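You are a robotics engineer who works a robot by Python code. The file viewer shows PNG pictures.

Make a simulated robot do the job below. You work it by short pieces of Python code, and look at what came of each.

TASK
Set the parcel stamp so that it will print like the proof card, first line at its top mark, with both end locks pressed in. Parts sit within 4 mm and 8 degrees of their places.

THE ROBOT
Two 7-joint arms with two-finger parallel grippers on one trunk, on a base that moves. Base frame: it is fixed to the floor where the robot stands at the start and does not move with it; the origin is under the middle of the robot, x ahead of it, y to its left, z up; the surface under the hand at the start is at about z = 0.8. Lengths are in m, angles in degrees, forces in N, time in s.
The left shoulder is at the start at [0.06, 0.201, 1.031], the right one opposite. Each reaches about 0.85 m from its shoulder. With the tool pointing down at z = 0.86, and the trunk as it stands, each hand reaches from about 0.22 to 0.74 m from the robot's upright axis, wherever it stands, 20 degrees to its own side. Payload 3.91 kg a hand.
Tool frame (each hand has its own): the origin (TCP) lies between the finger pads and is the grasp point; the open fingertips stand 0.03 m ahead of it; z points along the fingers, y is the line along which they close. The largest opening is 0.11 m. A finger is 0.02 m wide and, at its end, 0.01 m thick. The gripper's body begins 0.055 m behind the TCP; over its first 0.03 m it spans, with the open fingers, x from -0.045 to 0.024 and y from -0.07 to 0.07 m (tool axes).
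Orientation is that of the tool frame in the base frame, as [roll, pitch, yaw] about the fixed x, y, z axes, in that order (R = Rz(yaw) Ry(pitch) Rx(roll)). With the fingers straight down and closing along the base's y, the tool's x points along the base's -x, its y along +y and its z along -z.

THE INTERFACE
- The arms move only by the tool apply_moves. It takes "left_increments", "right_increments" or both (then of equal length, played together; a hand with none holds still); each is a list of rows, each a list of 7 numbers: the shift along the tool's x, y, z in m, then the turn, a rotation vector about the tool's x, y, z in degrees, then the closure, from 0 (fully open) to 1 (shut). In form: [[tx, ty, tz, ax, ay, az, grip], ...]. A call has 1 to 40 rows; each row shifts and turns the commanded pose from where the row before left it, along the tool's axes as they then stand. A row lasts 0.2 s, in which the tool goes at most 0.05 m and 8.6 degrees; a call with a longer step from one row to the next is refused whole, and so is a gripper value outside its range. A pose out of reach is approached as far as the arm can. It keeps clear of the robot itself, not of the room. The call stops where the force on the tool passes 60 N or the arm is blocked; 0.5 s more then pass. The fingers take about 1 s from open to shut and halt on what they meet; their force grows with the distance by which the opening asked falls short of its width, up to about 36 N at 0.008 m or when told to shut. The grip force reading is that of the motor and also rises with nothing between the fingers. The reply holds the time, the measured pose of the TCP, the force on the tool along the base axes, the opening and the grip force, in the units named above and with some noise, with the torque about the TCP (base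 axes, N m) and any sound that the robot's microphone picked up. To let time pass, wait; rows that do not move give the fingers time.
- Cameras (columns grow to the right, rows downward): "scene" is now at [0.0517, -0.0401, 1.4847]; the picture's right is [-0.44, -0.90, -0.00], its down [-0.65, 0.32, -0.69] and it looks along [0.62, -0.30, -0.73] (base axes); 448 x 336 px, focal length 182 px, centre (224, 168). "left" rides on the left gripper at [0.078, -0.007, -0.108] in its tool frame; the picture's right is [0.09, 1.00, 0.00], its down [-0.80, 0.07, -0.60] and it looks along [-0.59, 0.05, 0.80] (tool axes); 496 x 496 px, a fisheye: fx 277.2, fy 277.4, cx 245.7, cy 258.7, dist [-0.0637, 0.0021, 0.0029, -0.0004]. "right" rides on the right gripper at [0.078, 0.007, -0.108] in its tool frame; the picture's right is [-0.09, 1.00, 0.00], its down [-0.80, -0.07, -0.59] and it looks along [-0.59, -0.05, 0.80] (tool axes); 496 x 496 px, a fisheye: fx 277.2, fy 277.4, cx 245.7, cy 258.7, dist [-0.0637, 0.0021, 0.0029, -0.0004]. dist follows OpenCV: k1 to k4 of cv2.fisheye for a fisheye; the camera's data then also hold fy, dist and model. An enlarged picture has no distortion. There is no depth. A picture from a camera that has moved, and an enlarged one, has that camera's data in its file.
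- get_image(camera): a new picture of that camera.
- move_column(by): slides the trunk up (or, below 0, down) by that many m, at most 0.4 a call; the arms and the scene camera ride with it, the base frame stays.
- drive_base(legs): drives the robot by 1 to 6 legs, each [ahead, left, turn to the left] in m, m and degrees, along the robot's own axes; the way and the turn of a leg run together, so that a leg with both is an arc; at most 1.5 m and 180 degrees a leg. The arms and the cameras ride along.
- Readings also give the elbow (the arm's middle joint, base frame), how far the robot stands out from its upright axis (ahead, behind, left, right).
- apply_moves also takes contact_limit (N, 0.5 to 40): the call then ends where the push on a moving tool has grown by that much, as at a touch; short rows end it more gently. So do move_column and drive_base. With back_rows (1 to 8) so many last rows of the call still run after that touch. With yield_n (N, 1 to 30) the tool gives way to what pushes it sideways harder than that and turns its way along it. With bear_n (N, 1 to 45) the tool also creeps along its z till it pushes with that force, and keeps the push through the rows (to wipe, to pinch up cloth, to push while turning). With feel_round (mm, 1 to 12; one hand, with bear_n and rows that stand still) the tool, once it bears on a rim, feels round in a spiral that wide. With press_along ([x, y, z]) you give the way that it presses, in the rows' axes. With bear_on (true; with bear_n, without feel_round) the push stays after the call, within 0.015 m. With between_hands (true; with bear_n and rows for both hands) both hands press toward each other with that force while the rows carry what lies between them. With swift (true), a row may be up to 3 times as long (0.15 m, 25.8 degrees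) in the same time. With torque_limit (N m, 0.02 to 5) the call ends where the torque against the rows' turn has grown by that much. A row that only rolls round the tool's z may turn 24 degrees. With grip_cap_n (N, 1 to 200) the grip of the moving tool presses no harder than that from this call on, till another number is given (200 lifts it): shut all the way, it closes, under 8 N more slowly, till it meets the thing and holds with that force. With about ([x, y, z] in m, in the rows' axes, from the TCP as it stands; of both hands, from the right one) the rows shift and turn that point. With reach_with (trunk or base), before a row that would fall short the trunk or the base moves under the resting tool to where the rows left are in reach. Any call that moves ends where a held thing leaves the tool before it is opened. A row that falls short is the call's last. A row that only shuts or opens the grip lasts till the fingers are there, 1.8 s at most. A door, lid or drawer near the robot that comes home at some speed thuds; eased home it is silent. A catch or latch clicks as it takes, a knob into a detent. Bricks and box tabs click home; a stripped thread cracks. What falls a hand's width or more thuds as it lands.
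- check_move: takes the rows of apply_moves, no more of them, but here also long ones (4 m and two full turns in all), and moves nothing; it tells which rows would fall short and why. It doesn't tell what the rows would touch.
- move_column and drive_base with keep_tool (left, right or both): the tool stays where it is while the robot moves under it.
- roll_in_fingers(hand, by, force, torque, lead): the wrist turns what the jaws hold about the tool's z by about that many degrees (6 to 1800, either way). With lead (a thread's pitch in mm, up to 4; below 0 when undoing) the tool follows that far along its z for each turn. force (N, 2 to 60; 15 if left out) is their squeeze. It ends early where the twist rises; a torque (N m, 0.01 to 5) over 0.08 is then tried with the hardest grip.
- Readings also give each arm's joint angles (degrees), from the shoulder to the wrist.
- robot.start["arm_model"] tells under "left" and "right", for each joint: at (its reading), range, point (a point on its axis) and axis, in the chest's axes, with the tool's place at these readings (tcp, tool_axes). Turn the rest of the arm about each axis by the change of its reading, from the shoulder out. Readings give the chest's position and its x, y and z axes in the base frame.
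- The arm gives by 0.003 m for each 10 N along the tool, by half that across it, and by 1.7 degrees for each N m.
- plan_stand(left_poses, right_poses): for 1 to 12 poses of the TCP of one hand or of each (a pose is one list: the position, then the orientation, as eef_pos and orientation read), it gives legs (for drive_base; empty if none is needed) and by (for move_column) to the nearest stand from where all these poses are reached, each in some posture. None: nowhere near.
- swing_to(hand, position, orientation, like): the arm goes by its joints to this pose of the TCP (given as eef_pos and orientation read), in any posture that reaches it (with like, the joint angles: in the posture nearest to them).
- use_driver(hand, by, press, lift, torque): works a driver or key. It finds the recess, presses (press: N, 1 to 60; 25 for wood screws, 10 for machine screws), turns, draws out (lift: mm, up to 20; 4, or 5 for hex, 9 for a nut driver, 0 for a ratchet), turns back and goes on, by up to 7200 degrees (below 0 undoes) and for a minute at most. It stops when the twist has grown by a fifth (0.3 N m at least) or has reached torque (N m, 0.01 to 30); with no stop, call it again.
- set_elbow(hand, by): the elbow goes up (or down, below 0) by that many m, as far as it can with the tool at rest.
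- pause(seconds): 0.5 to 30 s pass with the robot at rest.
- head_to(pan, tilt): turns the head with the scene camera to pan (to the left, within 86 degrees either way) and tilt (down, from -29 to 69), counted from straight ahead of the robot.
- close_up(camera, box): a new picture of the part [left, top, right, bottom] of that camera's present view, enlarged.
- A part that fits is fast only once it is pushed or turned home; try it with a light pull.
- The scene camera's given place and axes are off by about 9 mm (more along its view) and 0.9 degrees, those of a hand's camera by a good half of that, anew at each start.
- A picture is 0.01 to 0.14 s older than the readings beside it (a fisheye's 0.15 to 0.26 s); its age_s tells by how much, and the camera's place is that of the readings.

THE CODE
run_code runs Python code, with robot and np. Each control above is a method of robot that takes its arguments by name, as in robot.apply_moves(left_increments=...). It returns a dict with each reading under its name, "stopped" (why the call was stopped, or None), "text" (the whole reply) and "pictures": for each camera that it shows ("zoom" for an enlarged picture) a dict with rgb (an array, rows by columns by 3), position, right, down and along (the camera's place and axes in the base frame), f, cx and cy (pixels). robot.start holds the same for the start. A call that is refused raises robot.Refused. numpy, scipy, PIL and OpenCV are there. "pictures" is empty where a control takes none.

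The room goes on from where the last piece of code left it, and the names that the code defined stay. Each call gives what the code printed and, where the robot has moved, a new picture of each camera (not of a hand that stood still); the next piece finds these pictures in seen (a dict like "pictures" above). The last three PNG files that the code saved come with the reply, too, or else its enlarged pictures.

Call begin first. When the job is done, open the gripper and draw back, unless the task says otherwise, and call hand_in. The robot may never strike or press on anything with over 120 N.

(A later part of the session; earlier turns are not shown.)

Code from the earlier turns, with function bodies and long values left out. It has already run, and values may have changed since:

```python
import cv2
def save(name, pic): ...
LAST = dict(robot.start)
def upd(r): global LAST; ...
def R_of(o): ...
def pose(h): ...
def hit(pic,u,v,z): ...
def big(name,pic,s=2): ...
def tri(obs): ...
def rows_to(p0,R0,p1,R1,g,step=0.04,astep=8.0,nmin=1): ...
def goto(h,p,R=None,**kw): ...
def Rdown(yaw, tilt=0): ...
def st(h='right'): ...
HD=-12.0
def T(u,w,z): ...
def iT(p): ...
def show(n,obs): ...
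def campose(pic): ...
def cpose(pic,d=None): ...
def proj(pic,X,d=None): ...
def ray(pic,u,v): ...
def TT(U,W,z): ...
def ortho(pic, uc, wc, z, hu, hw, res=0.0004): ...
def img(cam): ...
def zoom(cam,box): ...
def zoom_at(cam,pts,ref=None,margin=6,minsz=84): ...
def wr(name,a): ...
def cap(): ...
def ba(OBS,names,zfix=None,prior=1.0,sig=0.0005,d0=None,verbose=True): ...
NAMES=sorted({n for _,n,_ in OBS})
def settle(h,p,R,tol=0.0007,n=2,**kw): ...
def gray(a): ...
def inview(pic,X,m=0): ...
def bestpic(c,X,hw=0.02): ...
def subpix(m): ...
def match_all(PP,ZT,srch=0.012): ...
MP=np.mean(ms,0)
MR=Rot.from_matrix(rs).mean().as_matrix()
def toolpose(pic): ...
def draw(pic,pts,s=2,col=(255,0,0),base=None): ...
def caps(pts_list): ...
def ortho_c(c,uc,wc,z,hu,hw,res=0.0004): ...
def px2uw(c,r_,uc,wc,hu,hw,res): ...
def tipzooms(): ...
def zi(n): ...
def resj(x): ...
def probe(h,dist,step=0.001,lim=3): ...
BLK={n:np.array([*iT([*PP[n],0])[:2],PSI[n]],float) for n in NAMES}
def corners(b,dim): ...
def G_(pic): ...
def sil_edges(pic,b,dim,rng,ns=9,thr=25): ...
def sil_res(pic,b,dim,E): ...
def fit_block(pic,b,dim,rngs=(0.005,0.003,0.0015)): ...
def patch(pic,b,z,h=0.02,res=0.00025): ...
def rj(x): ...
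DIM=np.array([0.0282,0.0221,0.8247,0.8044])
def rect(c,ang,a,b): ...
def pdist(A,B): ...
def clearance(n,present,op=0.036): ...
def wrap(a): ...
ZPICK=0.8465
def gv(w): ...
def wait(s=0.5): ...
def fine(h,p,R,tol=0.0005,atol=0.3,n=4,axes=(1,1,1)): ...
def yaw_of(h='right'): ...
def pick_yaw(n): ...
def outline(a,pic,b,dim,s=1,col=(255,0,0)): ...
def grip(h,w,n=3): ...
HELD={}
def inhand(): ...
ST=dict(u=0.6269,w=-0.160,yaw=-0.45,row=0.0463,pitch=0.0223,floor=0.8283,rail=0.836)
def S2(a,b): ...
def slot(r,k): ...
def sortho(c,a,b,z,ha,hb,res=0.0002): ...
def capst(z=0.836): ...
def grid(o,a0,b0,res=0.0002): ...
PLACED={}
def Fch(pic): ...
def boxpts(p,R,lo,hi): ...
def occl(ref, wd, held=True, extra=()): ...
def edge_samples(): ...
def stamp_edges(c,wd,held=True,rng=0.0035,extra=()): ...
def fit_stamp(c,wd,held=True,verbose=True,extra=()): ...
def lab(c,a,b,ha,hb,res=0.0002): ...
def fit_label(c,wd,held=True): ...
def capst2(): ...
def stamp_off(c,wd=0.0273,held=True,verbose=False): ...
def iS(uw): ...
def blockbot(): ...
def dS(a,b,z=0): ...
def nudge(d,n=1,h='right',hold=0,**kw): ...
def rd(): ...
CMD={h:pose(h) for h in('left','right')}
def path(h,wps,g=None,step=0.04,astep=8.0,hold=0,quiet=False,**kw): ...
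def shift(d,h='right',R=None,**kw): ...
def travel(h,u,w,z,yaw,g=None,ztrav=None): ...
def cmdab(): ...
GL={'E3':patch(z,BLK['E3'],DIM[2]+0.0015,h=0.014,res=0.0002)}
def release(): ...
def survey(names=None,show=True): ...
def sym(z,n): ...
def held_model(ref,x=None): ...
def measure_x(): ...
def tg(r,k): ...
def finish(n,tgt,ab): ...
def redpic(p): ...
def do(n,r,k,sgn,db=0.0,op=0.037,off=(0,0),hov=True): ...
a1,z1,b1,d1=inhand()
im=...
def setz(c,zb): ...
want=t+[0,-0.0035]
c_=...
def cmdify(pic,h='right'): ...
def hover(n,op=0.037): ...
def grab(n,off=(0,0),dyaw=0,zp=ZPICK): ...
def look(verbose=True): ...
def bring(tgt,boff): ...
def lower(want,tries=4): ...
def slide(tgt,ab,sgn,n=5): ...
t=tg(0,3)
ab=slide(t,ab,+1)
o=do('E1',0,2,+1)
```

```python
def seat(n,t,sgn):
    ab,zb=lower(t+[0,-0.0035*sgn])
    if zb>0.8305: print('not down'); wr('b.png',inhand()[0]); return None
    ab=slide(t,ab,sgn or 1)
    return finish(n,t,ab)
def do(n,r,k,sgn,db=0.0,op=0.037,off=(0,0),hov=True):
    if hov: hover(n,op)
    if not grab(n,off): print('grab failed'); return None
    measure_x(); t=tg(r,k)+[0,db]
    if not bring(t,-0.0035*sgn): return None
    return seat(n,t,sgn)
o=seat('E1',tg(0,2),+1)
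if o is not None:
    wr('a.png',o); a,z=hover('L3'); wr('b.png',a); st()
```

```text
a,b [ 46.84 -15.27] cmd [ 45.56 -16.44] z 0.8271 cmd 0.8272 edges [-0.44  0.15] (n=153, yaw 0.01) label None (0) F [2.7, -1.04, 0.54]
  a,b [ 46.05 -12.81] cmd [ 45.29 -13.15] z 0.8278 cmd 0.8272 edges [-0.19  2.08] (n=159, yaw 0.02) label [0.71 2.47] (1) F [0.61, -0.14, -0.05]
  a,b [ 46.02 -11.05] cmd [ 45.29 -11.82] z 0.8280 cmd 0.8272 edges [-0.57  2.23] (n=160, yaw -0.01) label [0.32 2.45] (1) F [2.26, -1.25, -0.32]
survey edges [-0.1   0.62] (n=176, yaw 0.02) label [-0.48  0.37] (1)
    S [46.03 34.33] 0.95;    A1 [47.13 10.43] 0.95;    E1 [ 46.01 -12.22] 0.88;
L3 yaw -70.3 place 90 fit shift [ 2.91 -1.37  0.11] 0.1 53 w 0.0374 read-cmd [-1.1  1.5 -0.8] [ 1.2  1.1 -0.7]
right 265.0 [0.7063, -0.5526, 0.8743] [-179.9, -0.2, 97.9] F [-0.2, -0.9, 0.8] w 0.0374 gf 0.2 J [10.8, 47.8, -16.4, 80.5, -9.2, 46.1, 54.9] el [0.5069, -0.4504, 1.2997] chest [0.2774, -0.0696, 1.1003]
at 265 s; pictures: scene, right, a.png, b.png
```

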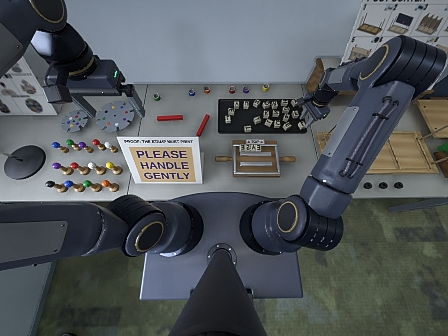

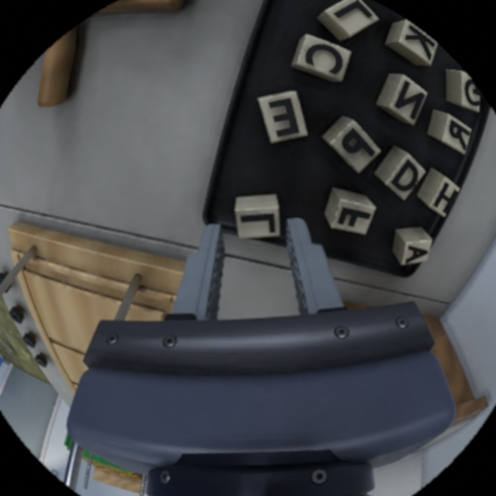

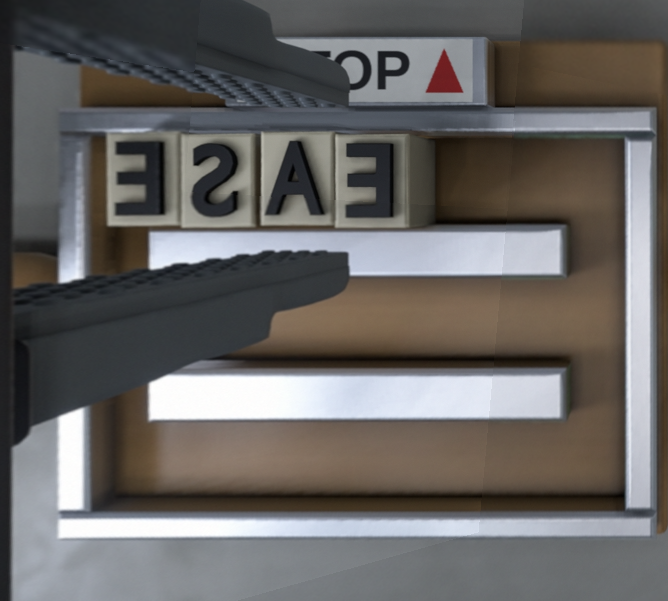

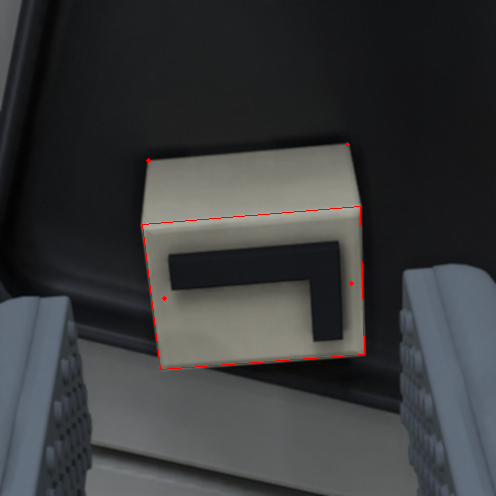

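```python
def lower(want,tries=4):
    for i in range(tries):
        r=shift([0,0,0.8266-cmdab()[1]],step=0.001,contact_limit=5,quiet=True)
        ab,zb,c_,o=look()
        if zb<0.8308: break
        e=want-ab; print('   caught at %.4f'%zb,'err',(e*1000).round(2))
        shift([0,0,0.0015]); shift(dS(*np.clip(0.9*e,-0.002,0.002)),contact_limit=6,quiet=True)
    return ab,zb
o=do('L3',0,1,+1,hov=False)
if o is not None:
    wr('a.png',o); a,z=hover('P',0.035); wr('b.png',a); st()
```

```text
gripped w 0.0273 gf 13.5 F [0.12, 0.21, 0.02] z 0.8461 0.846
  in hand x -0.11 dz 41.92 res near/far [(12, -0.12), (9, -0.3)]
  a,b [ 47.16 -34.62] cmd [ 46.3  -36.95] z 0.8553 cmd 0.8550 edges [0.08 1.17] (n=139, yaw -0.01) label None (0) F [-0.07, -0.38, 0.07]
  a,b [ 45.72 -36.45] cmd [ 45.62 -38.81] z 0.8411 cmd 0.8405 edges [1.   2.04] (n=127, yaw -0.06) label None (0) F [0.11, 0.43, -0.25]
  a,b [ 46.4 -37.1] cmd [ 46.08 -39.22] z 0.8397 cmd 0.8405 edges [-0.79  2.1 ] (n=122, yaw -0.02) label None (0) F [0.07, 0.02, 0.05]
  a,b [ 46.92 -36.37] cmd [ 46.08 -39.22] z 0.8272 cmd 0.8266 edges [0.06 2.13] (n=125, yaw -0.00) label None (0) F [-0.58, -0.68, 2.6]
  a,b [ 47.08 -35.19] cmd [ 45.77 -36.88] z 0.8275 cmd 0.8266 edges [-1.02  1.12] (n=123, yaw 0.00) label None (0) F [0.2, -0.66, 1.88]
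  a,b [ 46.7  -33.59] cmd [ 45.38 -35.49] z 0.8281 cmd 0.8266 edges [-0.97  1.01] (n=125, yaw -0.00) label None (0) F [-0.23, -0.36, 1.91]
survey edges [-0.93  0.43] (n=143, yaw 0.01) label None (0)
    S [46.3 34.8] 0.94;    A1 [47.37 10.84] 0.95;    E1 [ 46.15 -12.01] 0.88;    L3 [ 46.57 -34.41] 0.94;
P yaw 65.3 place -90 fit shift [ 1.22 -2.42  0.29] 0.12 54 w 0.0342 read-cmd [1.4 2.3 0.1] [0.4 1.8 0. ]
right 297.1 [0.7646, -0.4924, 0.875] [179.8, 0.2, -126.7] F [0.2, -0.2, 0.8] w 0.0342 gf 0.0 J [19.8, 53.2, 13.1, 74.3, -37.3, 55.0, -55.3] el [0.508, -0.4833, 1.2568] chest [0.2775, -0.0696, 1.1002]
at 297 s; pictures: scene, right, a.png, b.png
```

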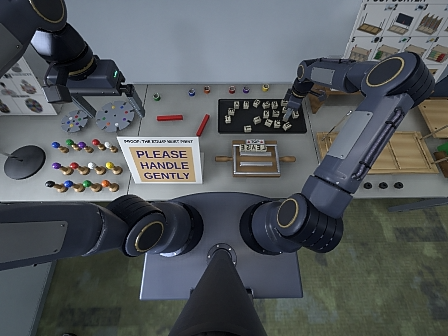

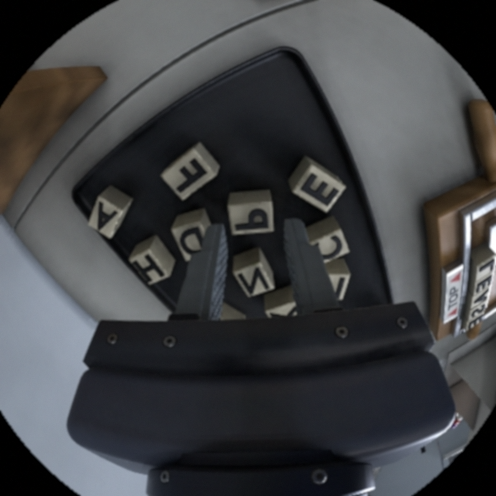

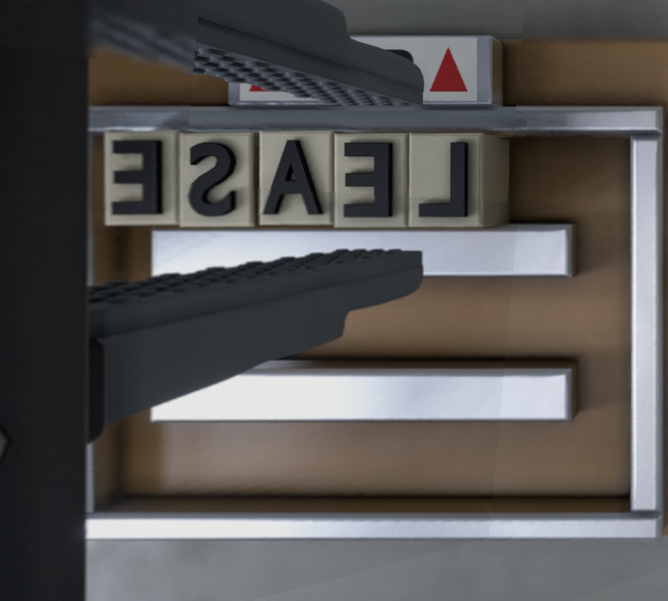

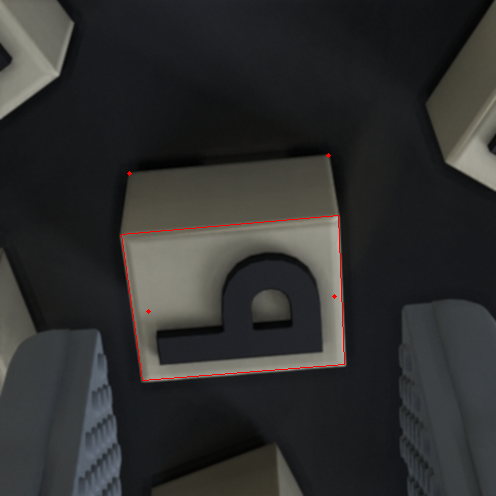

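```python
o=do('P',0,0,+1,hov=False,db=-0.0003)
if o is not None:
    wr('a.png',o); a,z=hover('E2',0.038); wr('b.png',a); st()
```

```text
gripped w 0.027 gf 13.8 F [0.42, -0.01, 0.11] z 0.8445 0.8449
  in hand x -0.47 dz 41.38 res near/far [(12, -0.12), (12, -0.15)]
  a,b [ 46.26 -57.35] cmd [ 46.3  -59.55] z 0.8535 cmd 0.8550 edges [-2.07  1.32] (n=196, yaw 0.00) label [-1.93  1.04] (4) F [-0.27, 0.07, -0.09]
  a,b [ 46.86 -58.67] cmd [ 46.33 -61.31] z 0.8414 cmd 0.8405 edges [-1.87  1.57] (n=176, yaw 0.00) label [-1.71  0.94] (4) F [0.07, 0.36, 0.11]
  a,b [ 46.81 -59.4 ] cmd [ 45.88 -62.01] z 0.8402 cmd 0.8405 edges [-2.97  1.68] (n=180, yaw -0.00) label [-2.7   1.12] (4) F [0.19, 0.14, -0.41]
  a,b [ 46.84 -59.38] cmd [ 45.48 -62.14] z 0.8405 cmd 0.8405 edges [-2.89  1.3 ] (n=179, yaw 0.00) label [-2.57  0.73] (4) F [-0.09, -0.1, 0.05]
  a,b [ 45.98 -60.23] cmd [ 45.04 -62.27] z 0.8282 cmd 0.8285 edges [-1.1   1.26] (n=157, yaw 0.00) label [-0.78  0.46] (4) F [0.53, -0.16, 0.66]
  a,b [ 45.96 -57.39] cmd [ 45.04 -58.93] z 0.8288 cmd 0.8285 edges [-1.34  0.29] (n=158, yaw -0.01) label [-1.3  -0.26] (4) F [0.78, -0.65, 0.01]
  a,b [ 46.02 -57.19] cmd [ 45.04 -57.86] z 0.8285 cmd 0.8285 edges [-1.65  0.4 ] (n=155, yaw -0.01) label [-1.32 -0.28] (4) F [0.59, -0.48, 0.9]
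  a,b [ 46.08 -56.01] cmd [ 45.04 -56.83] z 0.8291 cmd 0.8285 edges [-1.61  1.44] (n=166, yaw 0.00) label [-1.13  0.77] (4) F [0.53, -0.47, 1.72]
survey edges [-1.61  0.66] (n=209, yaw 0.01) label [-1.26  0.41] (4)
    E3 [46.57 57.09] 0.96;    S [46.14 34.66] 0.95;    A1 [46.94 11.32] 0.96;    E1 [ 46.04 -10.91] 0.91;    L3 [ 46.27 -33.01] 0.96;    P [ 46.32 -55.04] 0.93;
E2 yaw -6.7 place -90 fit shift [ 1.62 -2.78 -0.34] 0.13 54 w 0.0382 read-cmd [ 1.5  0.9 -1. ] [ 1.1  1.6 -1.3]
right 332.2 [0.8551, -0.2429, 0.8737] [-179.9, -0.2, 161.0] F [0.4, -1.2, -0.3] w 0.0382 gf 0.0 J [-14.6, 68.7, -1.0, 59.7, -21.8, 58.8, 33.6] el [0.5975, -0.3106, 1.2453] chest [0.2766, -0.0698, 1.0999]
at 332 s; pictures: scene, right, a.png, b.png
```

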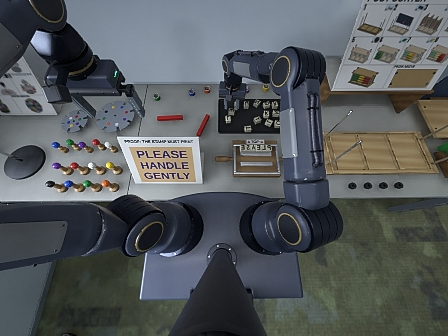

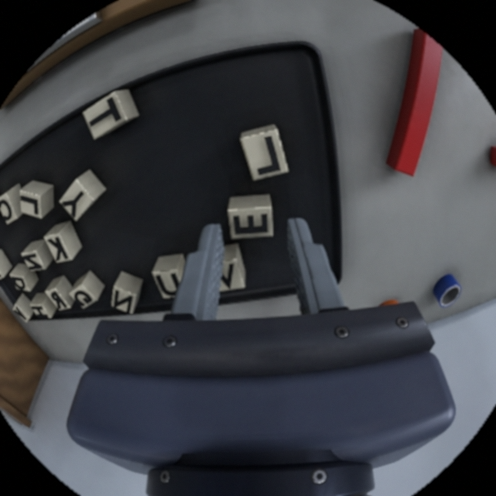

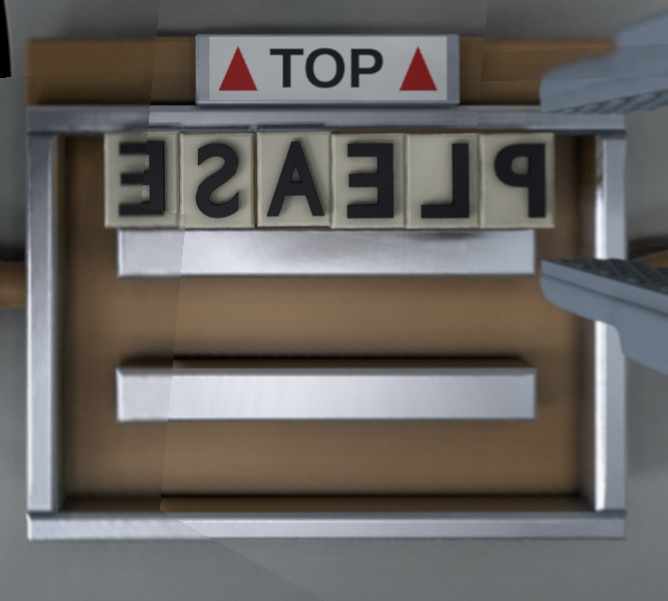

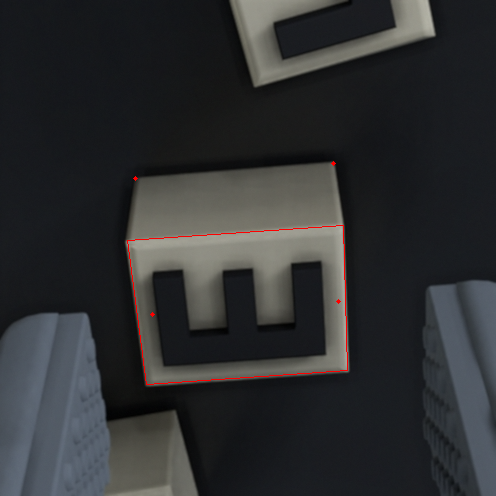

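```python
dC=np.array([0.0008,0.0015,-0.0006]); CMD['right']=(CMD['right'][0]+dC,CMD['right'][1]); BLK['E2'][:2]+=iT(dC)[:2]
o=do('E2',1,5,0,hov=False,db=-0.0006)
if o is not None:
    o=do('L1',1,4,+1,db=-0.0007)
    if o is not None: wr('a.png',o)
```

```text
gripped w 0.0271 gf 14.3 F [0.27, 0.37, 1.98] z 0.8457 0.8466
  in hand x 0.12 dz 41.96 res near/far [(12, -0.11), (12, -0.11)]
  a,b [ 0.17 55.66] cmd [ 0.   55.15] z 0.8560 cmd 0.8550 edges [-1.26 -0.38] (n=73, yaw -0.21) label [-1.15 -0.14] (3) F [0.26, -0.19, 0.15]
  a,b [-0.76 54.53] cmd [-0.14 54.74] z 0.8405 cmd 0.8405 edges [-0.28  0.56] (n=58, yaw -0.01) label [-0.16  0.76] (2) F [0.23, 0.05, -0.1]
  a,b [-0.05 55.62] cmd [ 0.47 55.23] z 0.8403 cmd 0.8405 edges [-0.6  -0.87] (n=60, yaw -0.01) label [-0.4  -0.64] (2) F [0.27, 0.25, 0.21]
  a,b [ 0.1  56.59] cmd [ 0.47 55.23] z 0.8283 cmd 0.8279 edges [-0.6  -1.12] (n=59, yaw -0.22) label [-0.35 -0.99] (2) F [-0.29, -0.63, 1.93]
  a,b [ 0.17 54.99] cmd [ 0.47 53.94] z 0.8287 cmd 0.8279 edges [-2.05 -1.1 ] (n=69, yaw -0.01) label [-1.96 -0.76] (2) F [-0.25, 0.49, 1.55]
survey edges [-0.36 -1.18] (n=70, yaw -0.51) label [ 0.27 -0.99] (2)
    E2 [ 0.78 55.02] 0.94;
L1 yaw -85.7 place 90 fit shift [ 2.23 -1.39 -0.19] 0.09 54 w 0.0371 read-cmd [-1.3 -0.5 -0.2] [-0.6  1.1  0.5]
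  gripped w 0.0272 gf 13.3 F [0.39, -0.11, 2.12] z 0.845 0.8462
  in hand x -0.16 dz 41.74 res near/far [(12, -0.15), (12, -0.18)]
  a,b [-0.57 29.67] cmd [ 0.   29.25] z 0.8564 cmd 0.8550 edges [0.04 0.16] (n=108, yaw 0.01) label [0.2  0.48] (4) F [0.23, 0.01, -0.11]
  a,b [ 0.31 29.29] cmd [ 0.45 28.91] z 0.8411 cmd 0.8405 edges [0.31 1.15] (n=112, yaw 0.07) label [0.11 1.38] (4) F [-0.18, -0.21, -0.37]
  a,b [ 0.13 29.05] cmd [ 0.45 28.91] z 0.8345 cmd 0.8352 edges [-0.07 -0.05] (n=115, yaw -0.01) label [-0.26 -0.69] (4) F [0.12, -0.15, -0.22]
   caught at 0.8345 err [-0.13  0.2 ]
  a,b [ 0.91 29.56] cmd [ 0.34 29.09] z 0.8358 cmd 0.8357 edges [-0.05  0.88] (n=108, yaw -0.27) label [-0.03  0.15] (4) F [-1.38, 0.23, 1.55]
   caught at 0.8358 err [-0.91 -0.31]
  a,b [-0.68 28.89] cmd [-0.48 28.81] z 0.8289 cmd 0.8292 edges [0.49 1.36] (n=108, yaw 0.01) label [0.51 1.24] (4) F [0.49, -0.33, 0.13]
  a,b [ 0.16 32.28] cmd [-0.14 31.91] z 0.8280 cmd 0.8292 edges [0.54 0.58] (n=111, yaw -0.02) label [1.03 0.8 ] (4) F [-1.85, -0.36, 2.06]
  a,b [ 0.22 32.85] cmd [-0.14 32.33] z 0.8284 cmd 0.8292 edges [0.69 0.67] (n=107, yaw -0.01) label [0.68 0.64] (4) F [-0.42, 0.35, -0.39]
survey edges [1.11 0.74] (n=115, yaw -0.01) label [0.99 0.64] (4)
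    A1 [46.76 11.71] 0.96;    E1 [ 45.86 -10.66] 0.94;    L3 [ 46.15 -32.81] 0.96;    P [ 46.13 -54.74] 0.92;    E2 [ 0.76 54.92] 0.93;    L1 [ 0.79 32.25] 0.93;
at 396 s; pictures: scene, right, a.png
```

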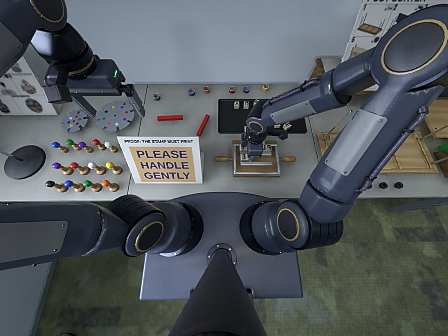

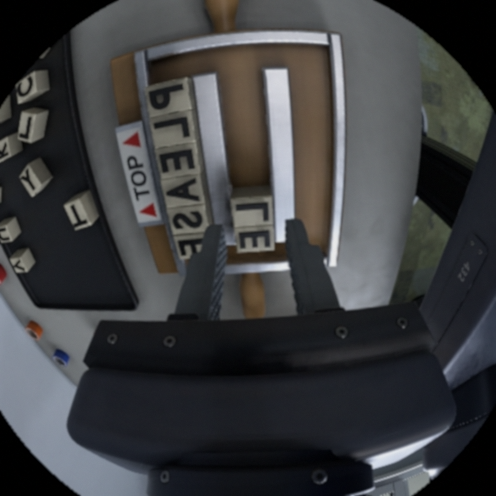

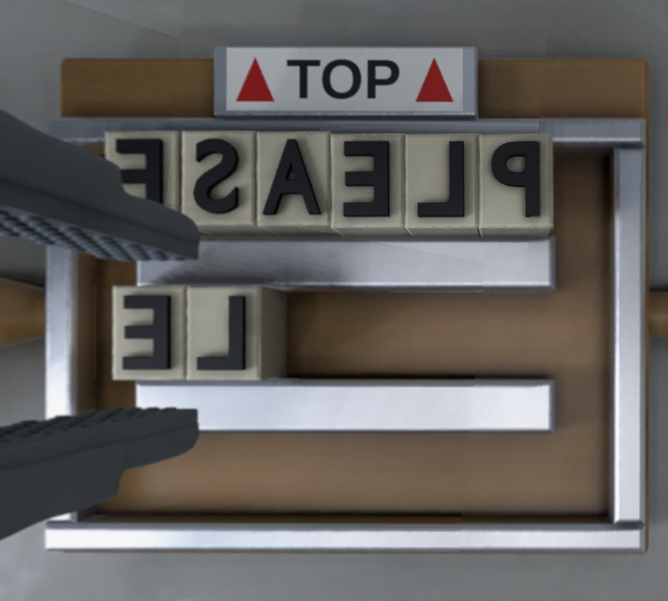

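```python
def tg(r,k): return np.array([(1-r)*ST['row']-0.0003,(k-2.5)*ST['pitch']])
o=do('D',1,3,+1,db=-0.0005,op=0.035)
if o is not None:
    wr('a.png',o); a,z=hover('N2',0.038); wr('b.png',sym(z,'N2'))
```

```text
D yaw -14.0 place 90 fit shift [ 1.63 -0.37 -0.42] 0.26 45 w 0.035 read-cmd [-0.2 -1.  -2.7] [ 0.3 -1.1 -2.7]
  gripped w 0.027 gf 13.7 F [0.28, 0.35, 0.08] z 0.844 0.8433
  in hand x -0.25 dz 40.96 res near/far [(12, -0.16), (12, -0.47)]
  a,b [-0.66  7.15] cmd [-0.3   7.15] z 0.8547 cmd 0.8550 edges [0.1  1.32] (n=126, yaw -0.08) label [0.08 1.01] (4) F [-0.01, 0.39, -0.25]
  a,b [-0.82  8.49] cmd [-0.01  7.15] z 0.8390 cmd 0.8405 edges [1.18 0.93] (n=126, yaw 0.01) label [1.71 1.12] (4) F [-0.12, 0.02, -0.36]
  a,b [0.16 7.8 ] cmd [0.41 6.08] z 0.8402 cmd 0.8405 edges [-0.57  2.35] (n=116, yaw 0.00) label [0.14 2.43] (4) F [0.08, 0.01, -0.02]
  a,b [0.14 7.8 ] cmd [0.04 5.56] z 0.8401 cmd 0.8405 edges [-0.57  2.34] (n=115, yaw -0.00) label [0.14 2.43] (4) F [-0.17, 0.39, 0.26]
  a,b [-0.89  5.47] cmd [-0.31  5.04] z 0.8269 cmd 0.8271 edges [1.41 1.91] (n=125, yaw -0.01) label [2.68 2.25] (4) F [0.47, -0.9, 1.95]
  a,b [-0.15  8.36] cmd [-0.02  9.18] z 0.8273 cmd 0.8271 edges [-0.35  1.24] (n=116, yaw 0.01) label [0.89 1.77] (4) F [-0.31, -1.7, 1.44]
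  a,b [-0.34 10.53] cmd [-0.02 11.01] z 0.8271 cmd 0.8271 edges [-0.68  1.88] (n=121, yaw 0.01) label [0.44 2.43] (4) F [-0.32, -1.78, 1.56]
survey edges [1.44 1.25] (n=136, yaw -0.03) label [1.65 0.87] (4)
    E1 [ 45.91 -10.91] 0.91;    L3 [ 46.21 -32.98] 0.96;    P [ 46.31 -54.91] 0.93;    E2 [ 0.65 55.  ] 0.93;    L1 [ 0.67 32.21] 0.93;    D [-0.32  9.5 ] 0.88;
N2 yaw -5.5 place -90 fit shift [ 0.09 -0.77  0.49] 0.08 54 w 0.0381 read-cmd [ 0.1  0.1 -0.9] [ 1.4 -0.6  1.1]
N2 size [23.46 18.9 ] upper width 18.36 lower width 18.78 centroid above centre mm 0.27673723168023684
at 435 s; pictures: scene, right, a.png, b.png
```

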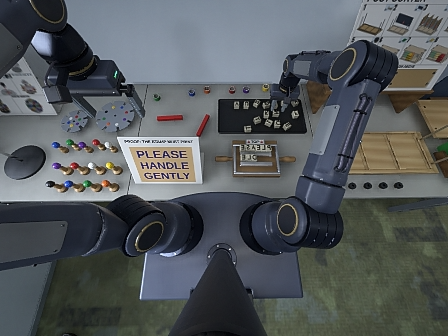

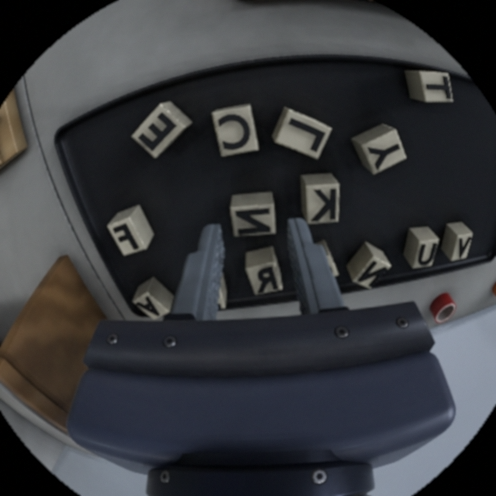

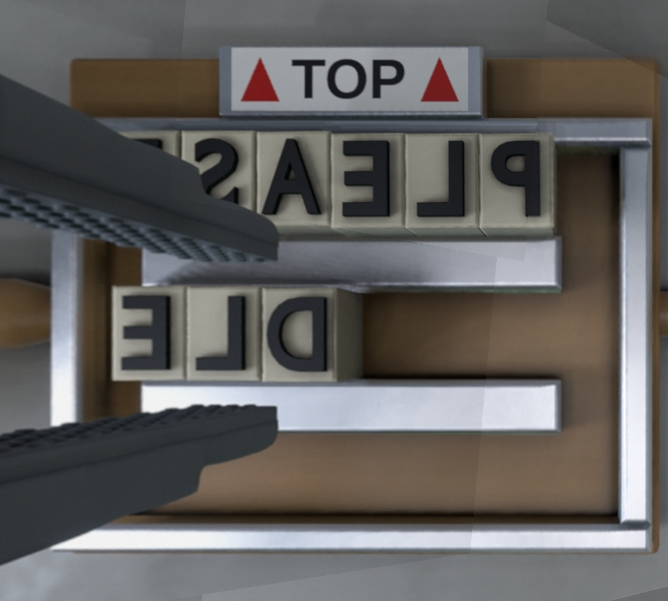

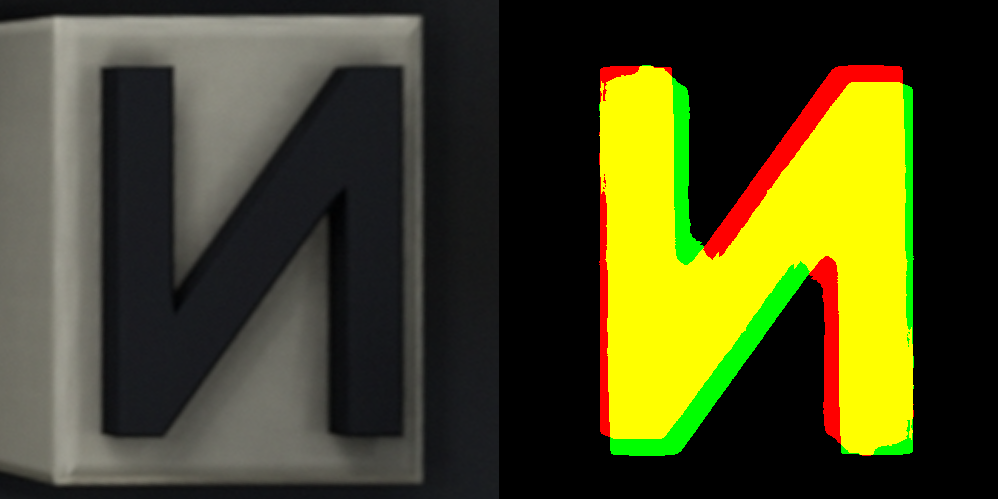

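```python
ZPICK=0.8468
def zread(): return (pose('right')[0][2]+toolpose(img('right'))[0][2])/2
def grab(n,off=(0,0),dyaw=0,zp=None):
    zp=zp or ZPICK
    yaw,py=pick_yaw(n); b=BLK[n]; R=Rdown(HD+yaw+dyaw)
    c=T(b[0],b[1],0)+R@np.array([off[0],off[1],0])
    e0=zread()-CMD['right'][0][2]
    goto('right',c+[0,0,0.861],R,step=0.008,hold=1); wait(0.5); e1=zread()-0.861; ez=0.4*(e0+e1)
    r=goto('right',c+[0,0,zp-ez],None,step=0.003,contact_limit=6)
    if r['stopped']: st(); return False
    wait(0.5); z1=zread()
    grip('right',0.0,4); wait(0.6); z2=zread()
    HELD.update(n=n,py=py,dz=0.5*zp+0.25*(z1+z2)-DIM[3],x=-off[0])
    print('  gripped w',LAST['right_gripper_width'],'gf',LAST['right_grip_force'],'F',LAST['right_mean force'],'ez %.4f z %.4f %.4f'%(ez,z1,z2))
    return 0.026<LAST['right_gripper_width']<0.029 or dyaw!=0
o=do('N2',1,2,+1,db=-0.0004,hov=False)
if o is not None:
    wr('a.png',o); a,z=hover('A2',0.038); wr('b.png',a); st()
```

```text
gripped w 0.0273 gf 13.4 F [-0.43, 0.0, -0.09] ez -0.0005 z 0.8467 0.8472
  in hand x -1.21 dz 42.50 res near/far [(12, -0.17), (12, -0.19)]
  a,b [ -0.68 -15.08] cmd [ -0.3  -15.05] z 0.8537 cmd 0.8550 edges [-1.08  0.09] (n=88, yaw -0.01) label [-0.53 -0.47] (4) F [-0.04, 0.31, -0.29]
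  a,b [ -0.64 -13.95] cmd [  0.   -15.02] z 0.8397 cmd 0.8405 edges [-1.08  0.04] (n=92, yaw 0.01) label [-0.36 -0.21] (4) F [-0.09, -0.07, 0.07]
  a,b [ -0.46 -14.74] cmd [  0.   -15.02] z 0.8280 cmd 0.8286 edges [-1.15  2.44] (n=77, yaw -0.01) label [-0.74  1.75] (4) F [0.71, 0.47, 1.66]
  a,b [  0.19 -12.12] cmd [  0.   -12.47] z 0.8294 cmd 0.8286 edges [-1.34  0.07] (n=95, yaw -0.00) label [-1.38  0.24] (4) F [0.04, 0.33, -0.22]
  a,b [  0.01 -11.72] cmd [  0.   -11.96] z 0.8290 cmd 0.8286 edges [-1.57  0.66] (n=83, yaw -0.01) label [-1.22  0.01] (4) F [0.22, 0.11, -0.03]
survey edges [-1.15  1.39] (n=98, yaw -0.01) label [-1.31  1.06] (4)
    E3 [46.46 56.92] 0.95;    S [46.62 34.14] 0.95;    A1 [46.53 11.65] 0.98;    E2 [ 0.69 55.1 ] 0.93;    L1 [ 0.61 32.86] 0.94;    D [-0.43 10.58] 0.87;    N2 [  0.17 -11.29] 0.95;
A2 yaw -67.2 place -90 fit shift [0.78 0.45 0.04] 0.17 54 w 0.0382 read-cmd [-1.3 -1.7 -1.5] [ 0.1 -1.6 -2.4]
right 465.2 [0.8413, -0.57, 0.8726] [-179.8, -0.3, 100.8] F [0.1, -0.2, -0.3] w 0.0382 gf 0.1 J [10.8, 71.0, -17.2, 33.9, -3.2, 70.6, 52.3] el [0.5774, -0.437, 1.1864] chest [0.2777, -0.0707, 1.1017]
at 465 s; pictures: scene, right, a.png, b.png
```

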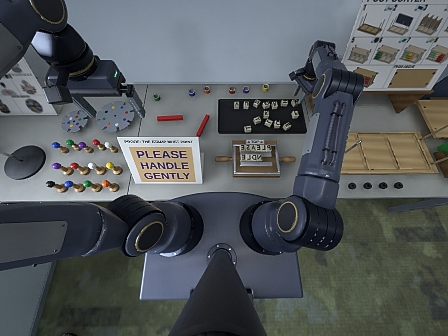

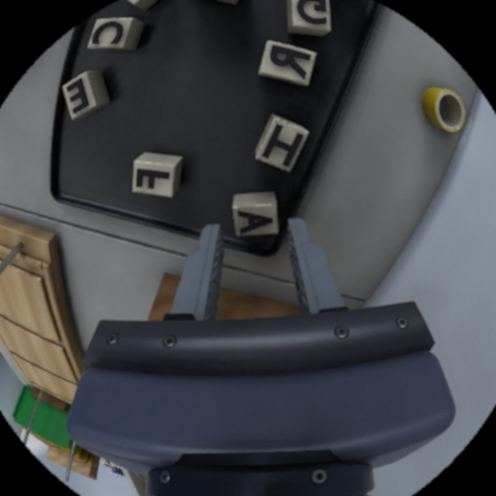

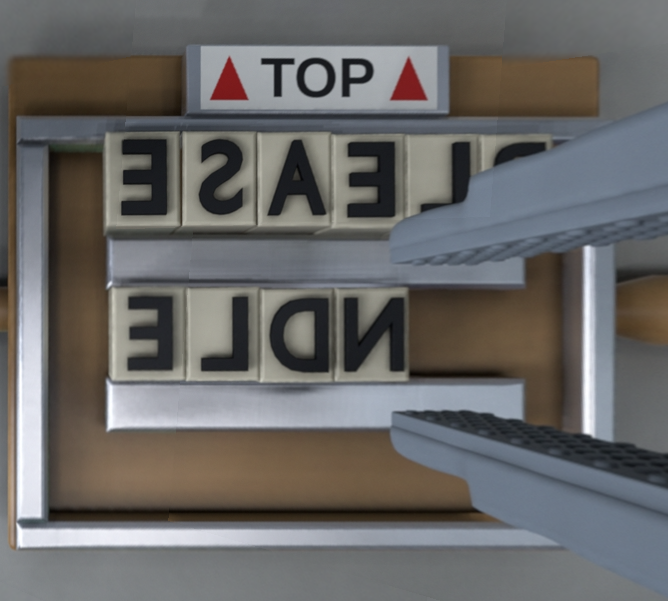

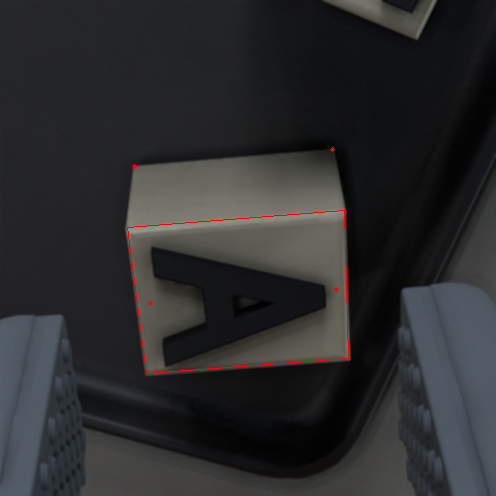

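```python
r=shift([0,0,-0.014],step=0.004,contact_limit=6); wait(); print(LAST['right_mean force'])
if not r['stopped']:
    o=do('A2',1,1,+1,db=-0.0003,hov=False)
    if o is not None:
        wr('a.png',o); a,z=hover('H',0.038); wr('b.png',sym(z,'H')); st()
```

```text
[-0.39, 0.12, -0.07]
  gripped w 0.0273 gf 13.8 F [0.2, -0.12, 0.13] ez -0.0018 z 0.8467 0.8460
  in hand x -1.46 dz 42.19 res near/far [(12, -0.18), (12, -0.25)]
  a,b [  0.31 -35.67] cmd [ -0.3  -37.25] z 0.8529 cmd 0.8550 edges [-2.06  1.85] (n=115, yaw -0.01) label [-1.09  0.93] (4) F [0.14, -0.1, -0.08]
  a,b [ -0.8  -37.74] cmd [ -0.79 -38.52] z 0.8399 cmd 0.8405 edges [-1.12  1.59] (n=115, yaw -0.01) label [-0.05  0.59] (4) F [0.11, 0.29, -0.21]
  a,b [ -0.78 -37.72] cmd [ -0.39 -38.13] z 0.8399 cmd 0.8405 edges [-1.16  1.55] (n=113, yaw -0.00) label [-0.06  0.57] (4) F [0.3, 0.02, -0.03]
  a,b [  0.23 -37.62] cmd [ -0.   -37.75] z 0.8403 cmd 0.8405 edges [-0.95  0.49] (n=117, yaw 0.01) label [-0.18 -0.07] (4) F [0.25, 0.31, 0.08]
  a,b [ -0.35 -36.91] cmd [ -0.43 -37.45] z 0.8276 cmd 0.8272 edges [-1.62  1.59] (n=99, yaw 0.01) label [-0.69  0.36] (4) F [-0.05, 0.08, 2.6]
  a,b [  0.04 -34.82] cmd [ -0.43 -34.92] z 0.8279 cmd 0.8272 edges [-0.03  2.18] (n=96, yaw 0.00) label [0.92 0.9 ] (4) F [-0.2, -0.61, 2.08]
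  a,b [ -0.18 -33.46] cmd [ -0.43 -33.96] z 0.8281 cmd 0.8272 edges [-0.64  0.93] (n=92, yaw 0.00) label [ 0.29 -0.32] (4) F [0.15, -0.5, 2.06]
survey edges [-0.72  0.98] (n=120, yaw 0.01) label [-0.94  0.87] (4)
    E3 [46.47 56.79] 0.95;    S [46.67 34.01] 0.95;    A1 [46.59 11.58] 0.96;    E1 [ 45.77 -10.61] 0.92;    E2 [ 0.75 55.66] 0.93;    L1 [ 0.71 33.31] 0.94;    D [-0.37 11.07] 0.85;    N2 [  0.15 -10.49] 0.94;    A2 [  0.06 -32.4 ] 0.95;
H yaw -4.1 place -90 fit shift [ 1.73 -0.3   0.19] 0.27 44 w 0.0382 read-cmd [-0.5 -0.1 -2.2] [ 0.8 -0.1 -2.6]
H size [24.06 19.26] upper width 18.72 lower width 19.2 centroid above centre mm 0.20754945379391812
right 499.5 [0.8517, -0.5161, 0.8724] [179.8, -0.1, 163.8] F [-0.1, 0.9, -0.2] w 0.0382 gf 0.1 J [9.8, 68.2, -3.5, 42.0, -17.6, 66.9, -0.4] el [0.5742, -0.4346, 1.1998] chest [0.2773, -0.07, 1.1]
at 499 s; pictures: scene, right, a.png, b.png
```

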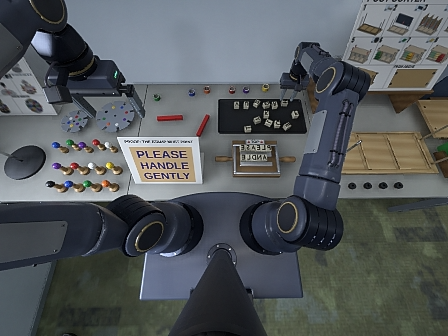

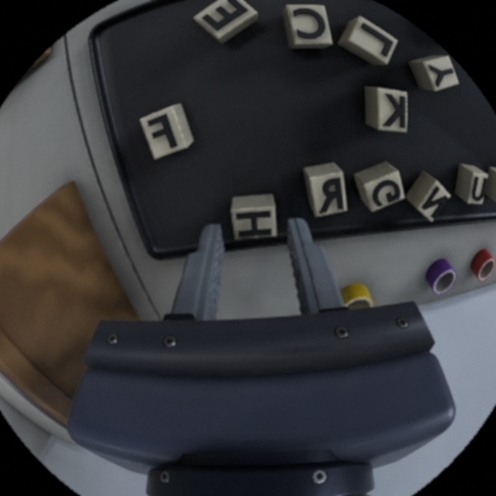

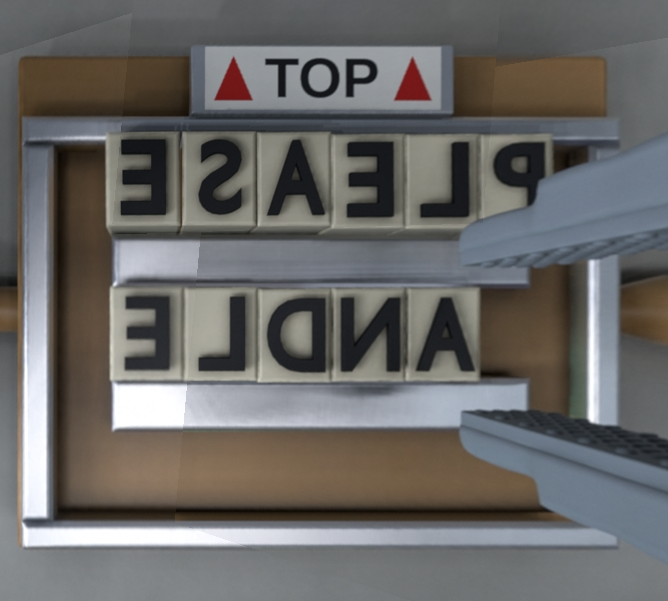

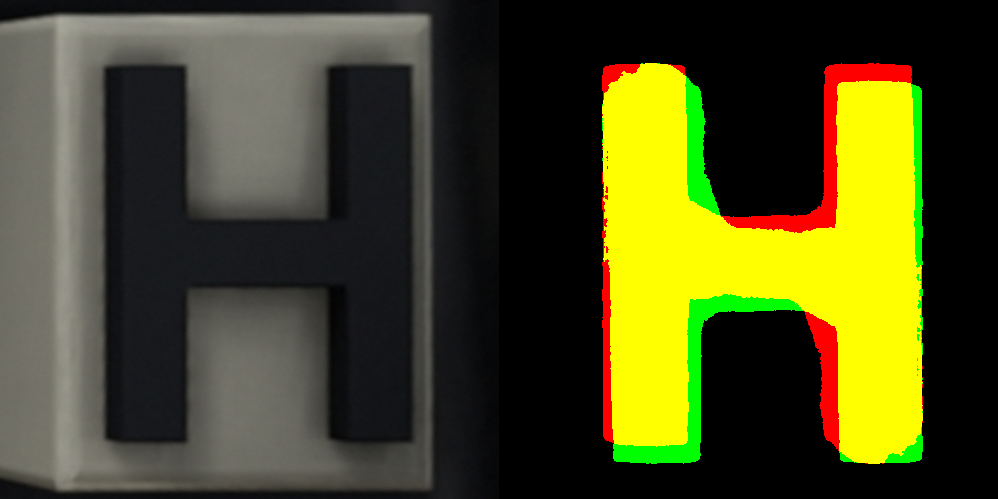

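```python
o=do('H',1,0,+1,db=0.0,hov=False)
if o is not None:
    wr('a.png',o); o=do('Y',2,5,0,db=-0.0005,op=0.038)
    if o is not None: wr('b.png',o)
```

```text
gripped w 0.0274 gf 13.6 F [0.15, 0.04, 0.35] ez -0.0017 z 0.8472 0.8462
  in hand x 0.79 dz 42.33 res near/far [(12, -0.18), (12, -0.24)]
  a,b [ -0.25 -58.36] cmd [ -0.3  -59.25] z 0.8557 cmd 0.8550 edges [-0.81  0.46] (n=111, yaw -0.00) label [-0.71  0.13] (4) F [-0.14, 0.08, -0.39]
  a,b [ -0.94 -60.26] cmd [ -0.34 -59.96] z 0.8413 cmd 0.8405 edges [-0.15  0.61] (n=98, yaw -0.00) label [ 0.21 -0.02] (4) F [0.43, 0.12, 0.14]
  a,b [  0.09 -60.01] cmd [  0.17 -59.15] z 0.8402 cmd 0.8405 edges [-1.34  2.51] (n=102, yaw 0.00) label [-1.04  2.06] (4) F [-0.09, -0.16, -0.25]
  a,b [ -0.12 -58.73] cmd [ -0.14 -58.55] z 0.8401 cmd 0.8405 edges [-2.37  2.77] (n=108, yaw 0.06) label [-1.7   2.26] (4) F [0.22, 0.12, -0.55]
  a,b [ -0.43 -58.06] cmd [ -0.14 -58.55] z 0.8283 cmd 0.8276 edges [-1.61  1.83] (n=81, yaw -0.00) label [-1.55  1.02] (4) F [0.16, -0.29, -0.39]
  a,b [ -0.45 -56.66] cmd [ -0.14 -56.7 ] z 0.8281 cmd 0.8276 edges [-0.36  1.96] (n=88, yaw 0.00) label [0.05 1.12] (4) F [0.44, -0.6, 1.33]
  a,b [  0.02 -56.17] cmd [ -0.14 -55.89] z 0.8283 cmd 0.8276 edges [-1.46  1.93] (n=90, yaw -0.01) label [-1.03  1.1 ] (4) F [-0.26, -0.45, 1.61]
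  a,b [ -0.1  -56.06] cmd [ -0.14 -55.5 ] z 0.8282 cmd 0.8276 edges [-1.48  1.79] (n=91, yaw -0.01) label [-1.09  1.03] (4) F [-0.01, -0.18, 1.39]
survey edges [-2.5   1.33] (n=121, yaw -0.01) label [-1.87  0.65] (4)
    E3 [46.64 57.05] 0.97;    S [46.84 34.01] 0.96;    A1 [46.83 11.29] 0.95;    E1 [ 45.94 -10.98] 0.92;    L3 [ 46.12 -33.15] 0.96;    E2 [ 0.6  55.98] 0.94;    L1 [ 0.47 33.28] 0.94;    D [-0.55 10.81] 0.86;    N2 [  0.06 -10.86] 0.92;    A2 [ -0.2  -32.96] 0.96;    H [  0.5  -55.54] 0.93;
Y yaw 22.3 place 90 fit shift [-1.52 -0.59  0.11] 0.03 54 w 0.0378 read-cmd [ 1.5 -0.1  1.5] [ 1.3 -1.   1.7]
  gripped w 0.0273 gf 13.6 F [-0.3, 0.06, -0.01] ez 0.0009 z 0.8457 0.8461
  in hand x -2.53 dz 41.94 res near/far [(12, -0.14), (12, -0.17)]
  a,b [-47.33  56.82] cmd [-46.6   55.25] z 0.8569 cmd 0.8550 edges [1.61 1.34] (n=88, yaw 0.57) label [0.9  1.13] (4) F [-0.31, -0.27, -0.45]
  a,b [-46.18  56.1 ] cmd [-46.01  54.  ] z 0.8420 cmd 0.8405 edges [1.44 2.17] (n=84, yaw 0.01) label [0.73 1.99] (4) F [-0.08, -0.03, -0.39]
  a,b [-46.25  55.48] cmd [-46.35  53.32] z 0.8406 cmd 0.8405 edges [1.34 1.51] (n=84, yaw 0.01) label [0.58 1.3 ] (4) F [0.1, -0.33, -0.22]
  a,b [-46.45  54.64] cmd [-46.63  53.13] z 0.8423 cmd 0.8405 edges [1.   1.14] (n=86, yaw 0.02) label [0.18 1.05] (4) F [0.15, 0.25, 0.12]
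  a,b [-47.25  54.72] cmd [-46.63  53.13] z 0.8280 cmd 0.8285 edges [ 0.19 -0.31] (n=80, yaw 0.00) label [0.56 0.06] (2) F [0.54, 0.18, 2.13]
  a,b [-46.49  55.04] cmd [-46.31  53.61] z 0.8279 cmd 0.8285 edges [ 1.88 -0.06] (n=79, yaw 0.01) label [1.99 0.41] (2) F [-0.37, -0.2, 1.97]
survey edges [0.99 1.71] (n=98, yaw 0.01) label [0.34 1.37] (4)
    E3 [46.22 56.92] 0.95;    S [46.43 33.97] 0.95;    A1 [46.49 11.59] 0.96;    E1 [ 45.55 -10.9 ] 0.91;    L3 [ 45.91 -32.96] 0.95;    P [ 45.93 -54.76] 0.93;    L1 [ 0.37 33.2 ] 0.94;    D [-0.6  10.96] 0.85;    N2 [  0.09 -10.56] 0.91;    A2 [ -0.04 -32.58] 0.93;    H [  0.71 -55.  ] 0.88;    Y [-46.03  54.19] 0.93;
at 560 s; pictures: scene, right, a.png, b.png
```

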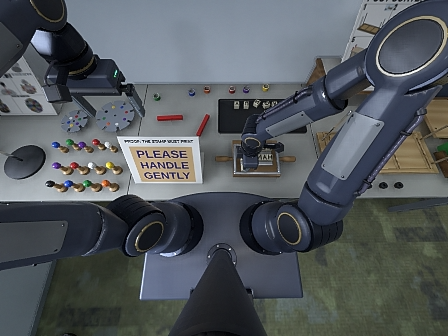

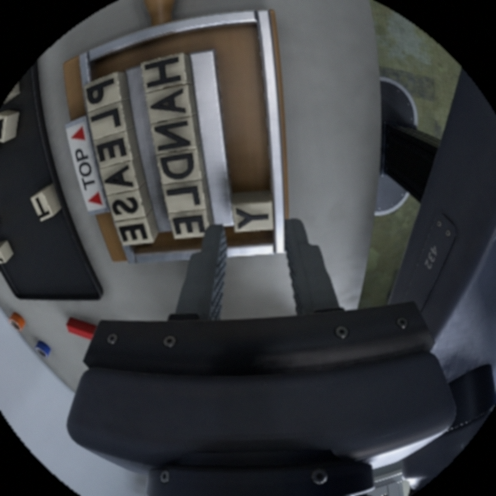

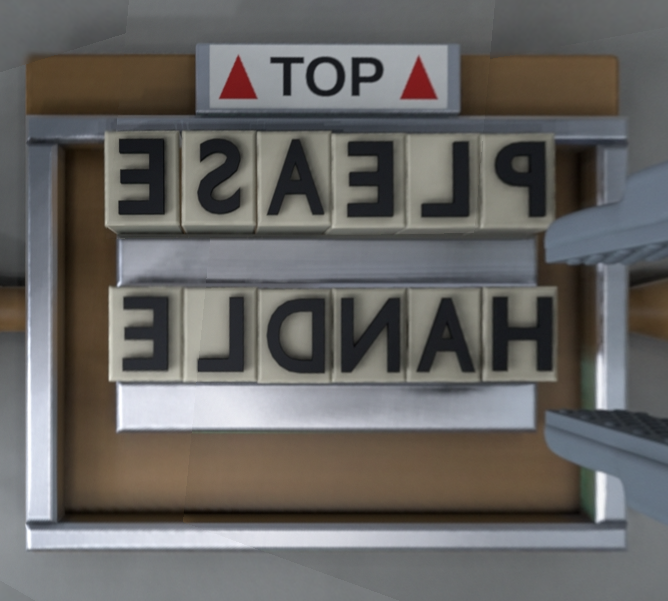

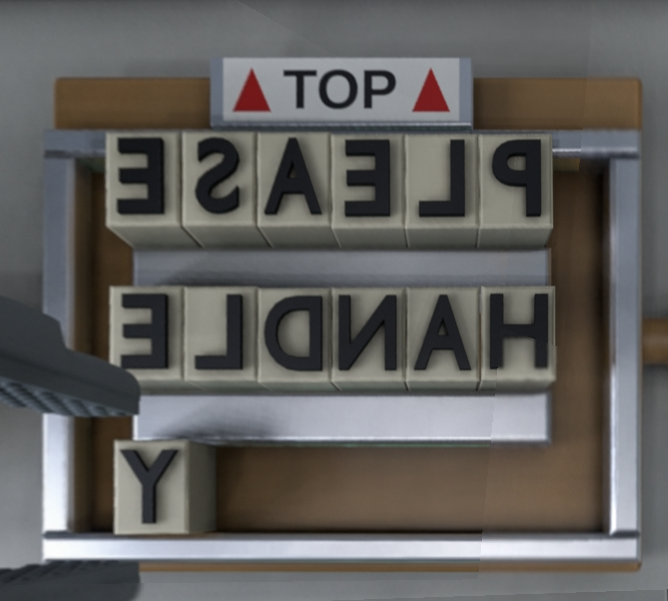

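```python
def present(): return [n for n in NAMES if n not in PLACED]
def clear2(n,op,cross,off=(0,0)):
    b=BLK[n]; F=rect(b[:2]+np.array(off),b[2]+(90 if cross else 0),op+0.022,0.021)
    return sorted((float(round(pdist(F,rect(BLK[m][:2],BLK[m][2],0.028,0.022))*1000,1)),m) for m in present() if m!=n)[:2]
a,z=hover('L2',0.038)
# refit the neighbours from the same stand
ref=img('right'); dp=CMD['right'][0]-toolpose(ref)[0]
for m in ('C','K'):
    zz=cmdify(zoom_at('right',corners(BLK[m],DIM),ref,margin=25)); b2,e_,k=fit_block(zz,BLK[m],DIM,rngs=(0.004,0.002,0.0012)); print(m,b2-BLK[m],e_,k)
for n in ('L2','G','E4','N1','T'): print(n,'normal',clear2(n,0.035,False),'cross',clear2(n,0.030,True))
wr('a.png',a)
```

```text
L2 yaw -30.7 place 90 fit shift [ 2.1  -0.19  0.05] 0.26 45 w 0.0383 read-cmd [ 0.6 -1.7 -2.4] [ 1.2 -1.3 -1.6]
C [ 0.0018 -0.0008  0.0746] 0.14705203764683988 36
K [ 0.0028 -0.0005 -0.5347] 0.04185832414949704 22
L2 normal [(-1.8, 'C'), (9.2, 'K')] cross [(3.7, 'K'), (11.8, 'C')]
G normal [(-0.3, 'R'), (8.5, 'N1')] cross [(12.9, 'N1'), (14.3, 'R')]
E4 normal [(5.4, 'C'), (32.3, 'F')] cross [(12.2, 'C'), (42.2, 'L2')]
N1 normal [(17.1, 'G'), (17.3, 'U')] cross [(3.5, 'G'), (13.7, 'U')]
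T normal [(59.1, 'L2'), (60.9, 'K')] cross [(77.1, 'L2'), (78.9, 'K')]
at 566 s; pictures: scene, right, a.png
```

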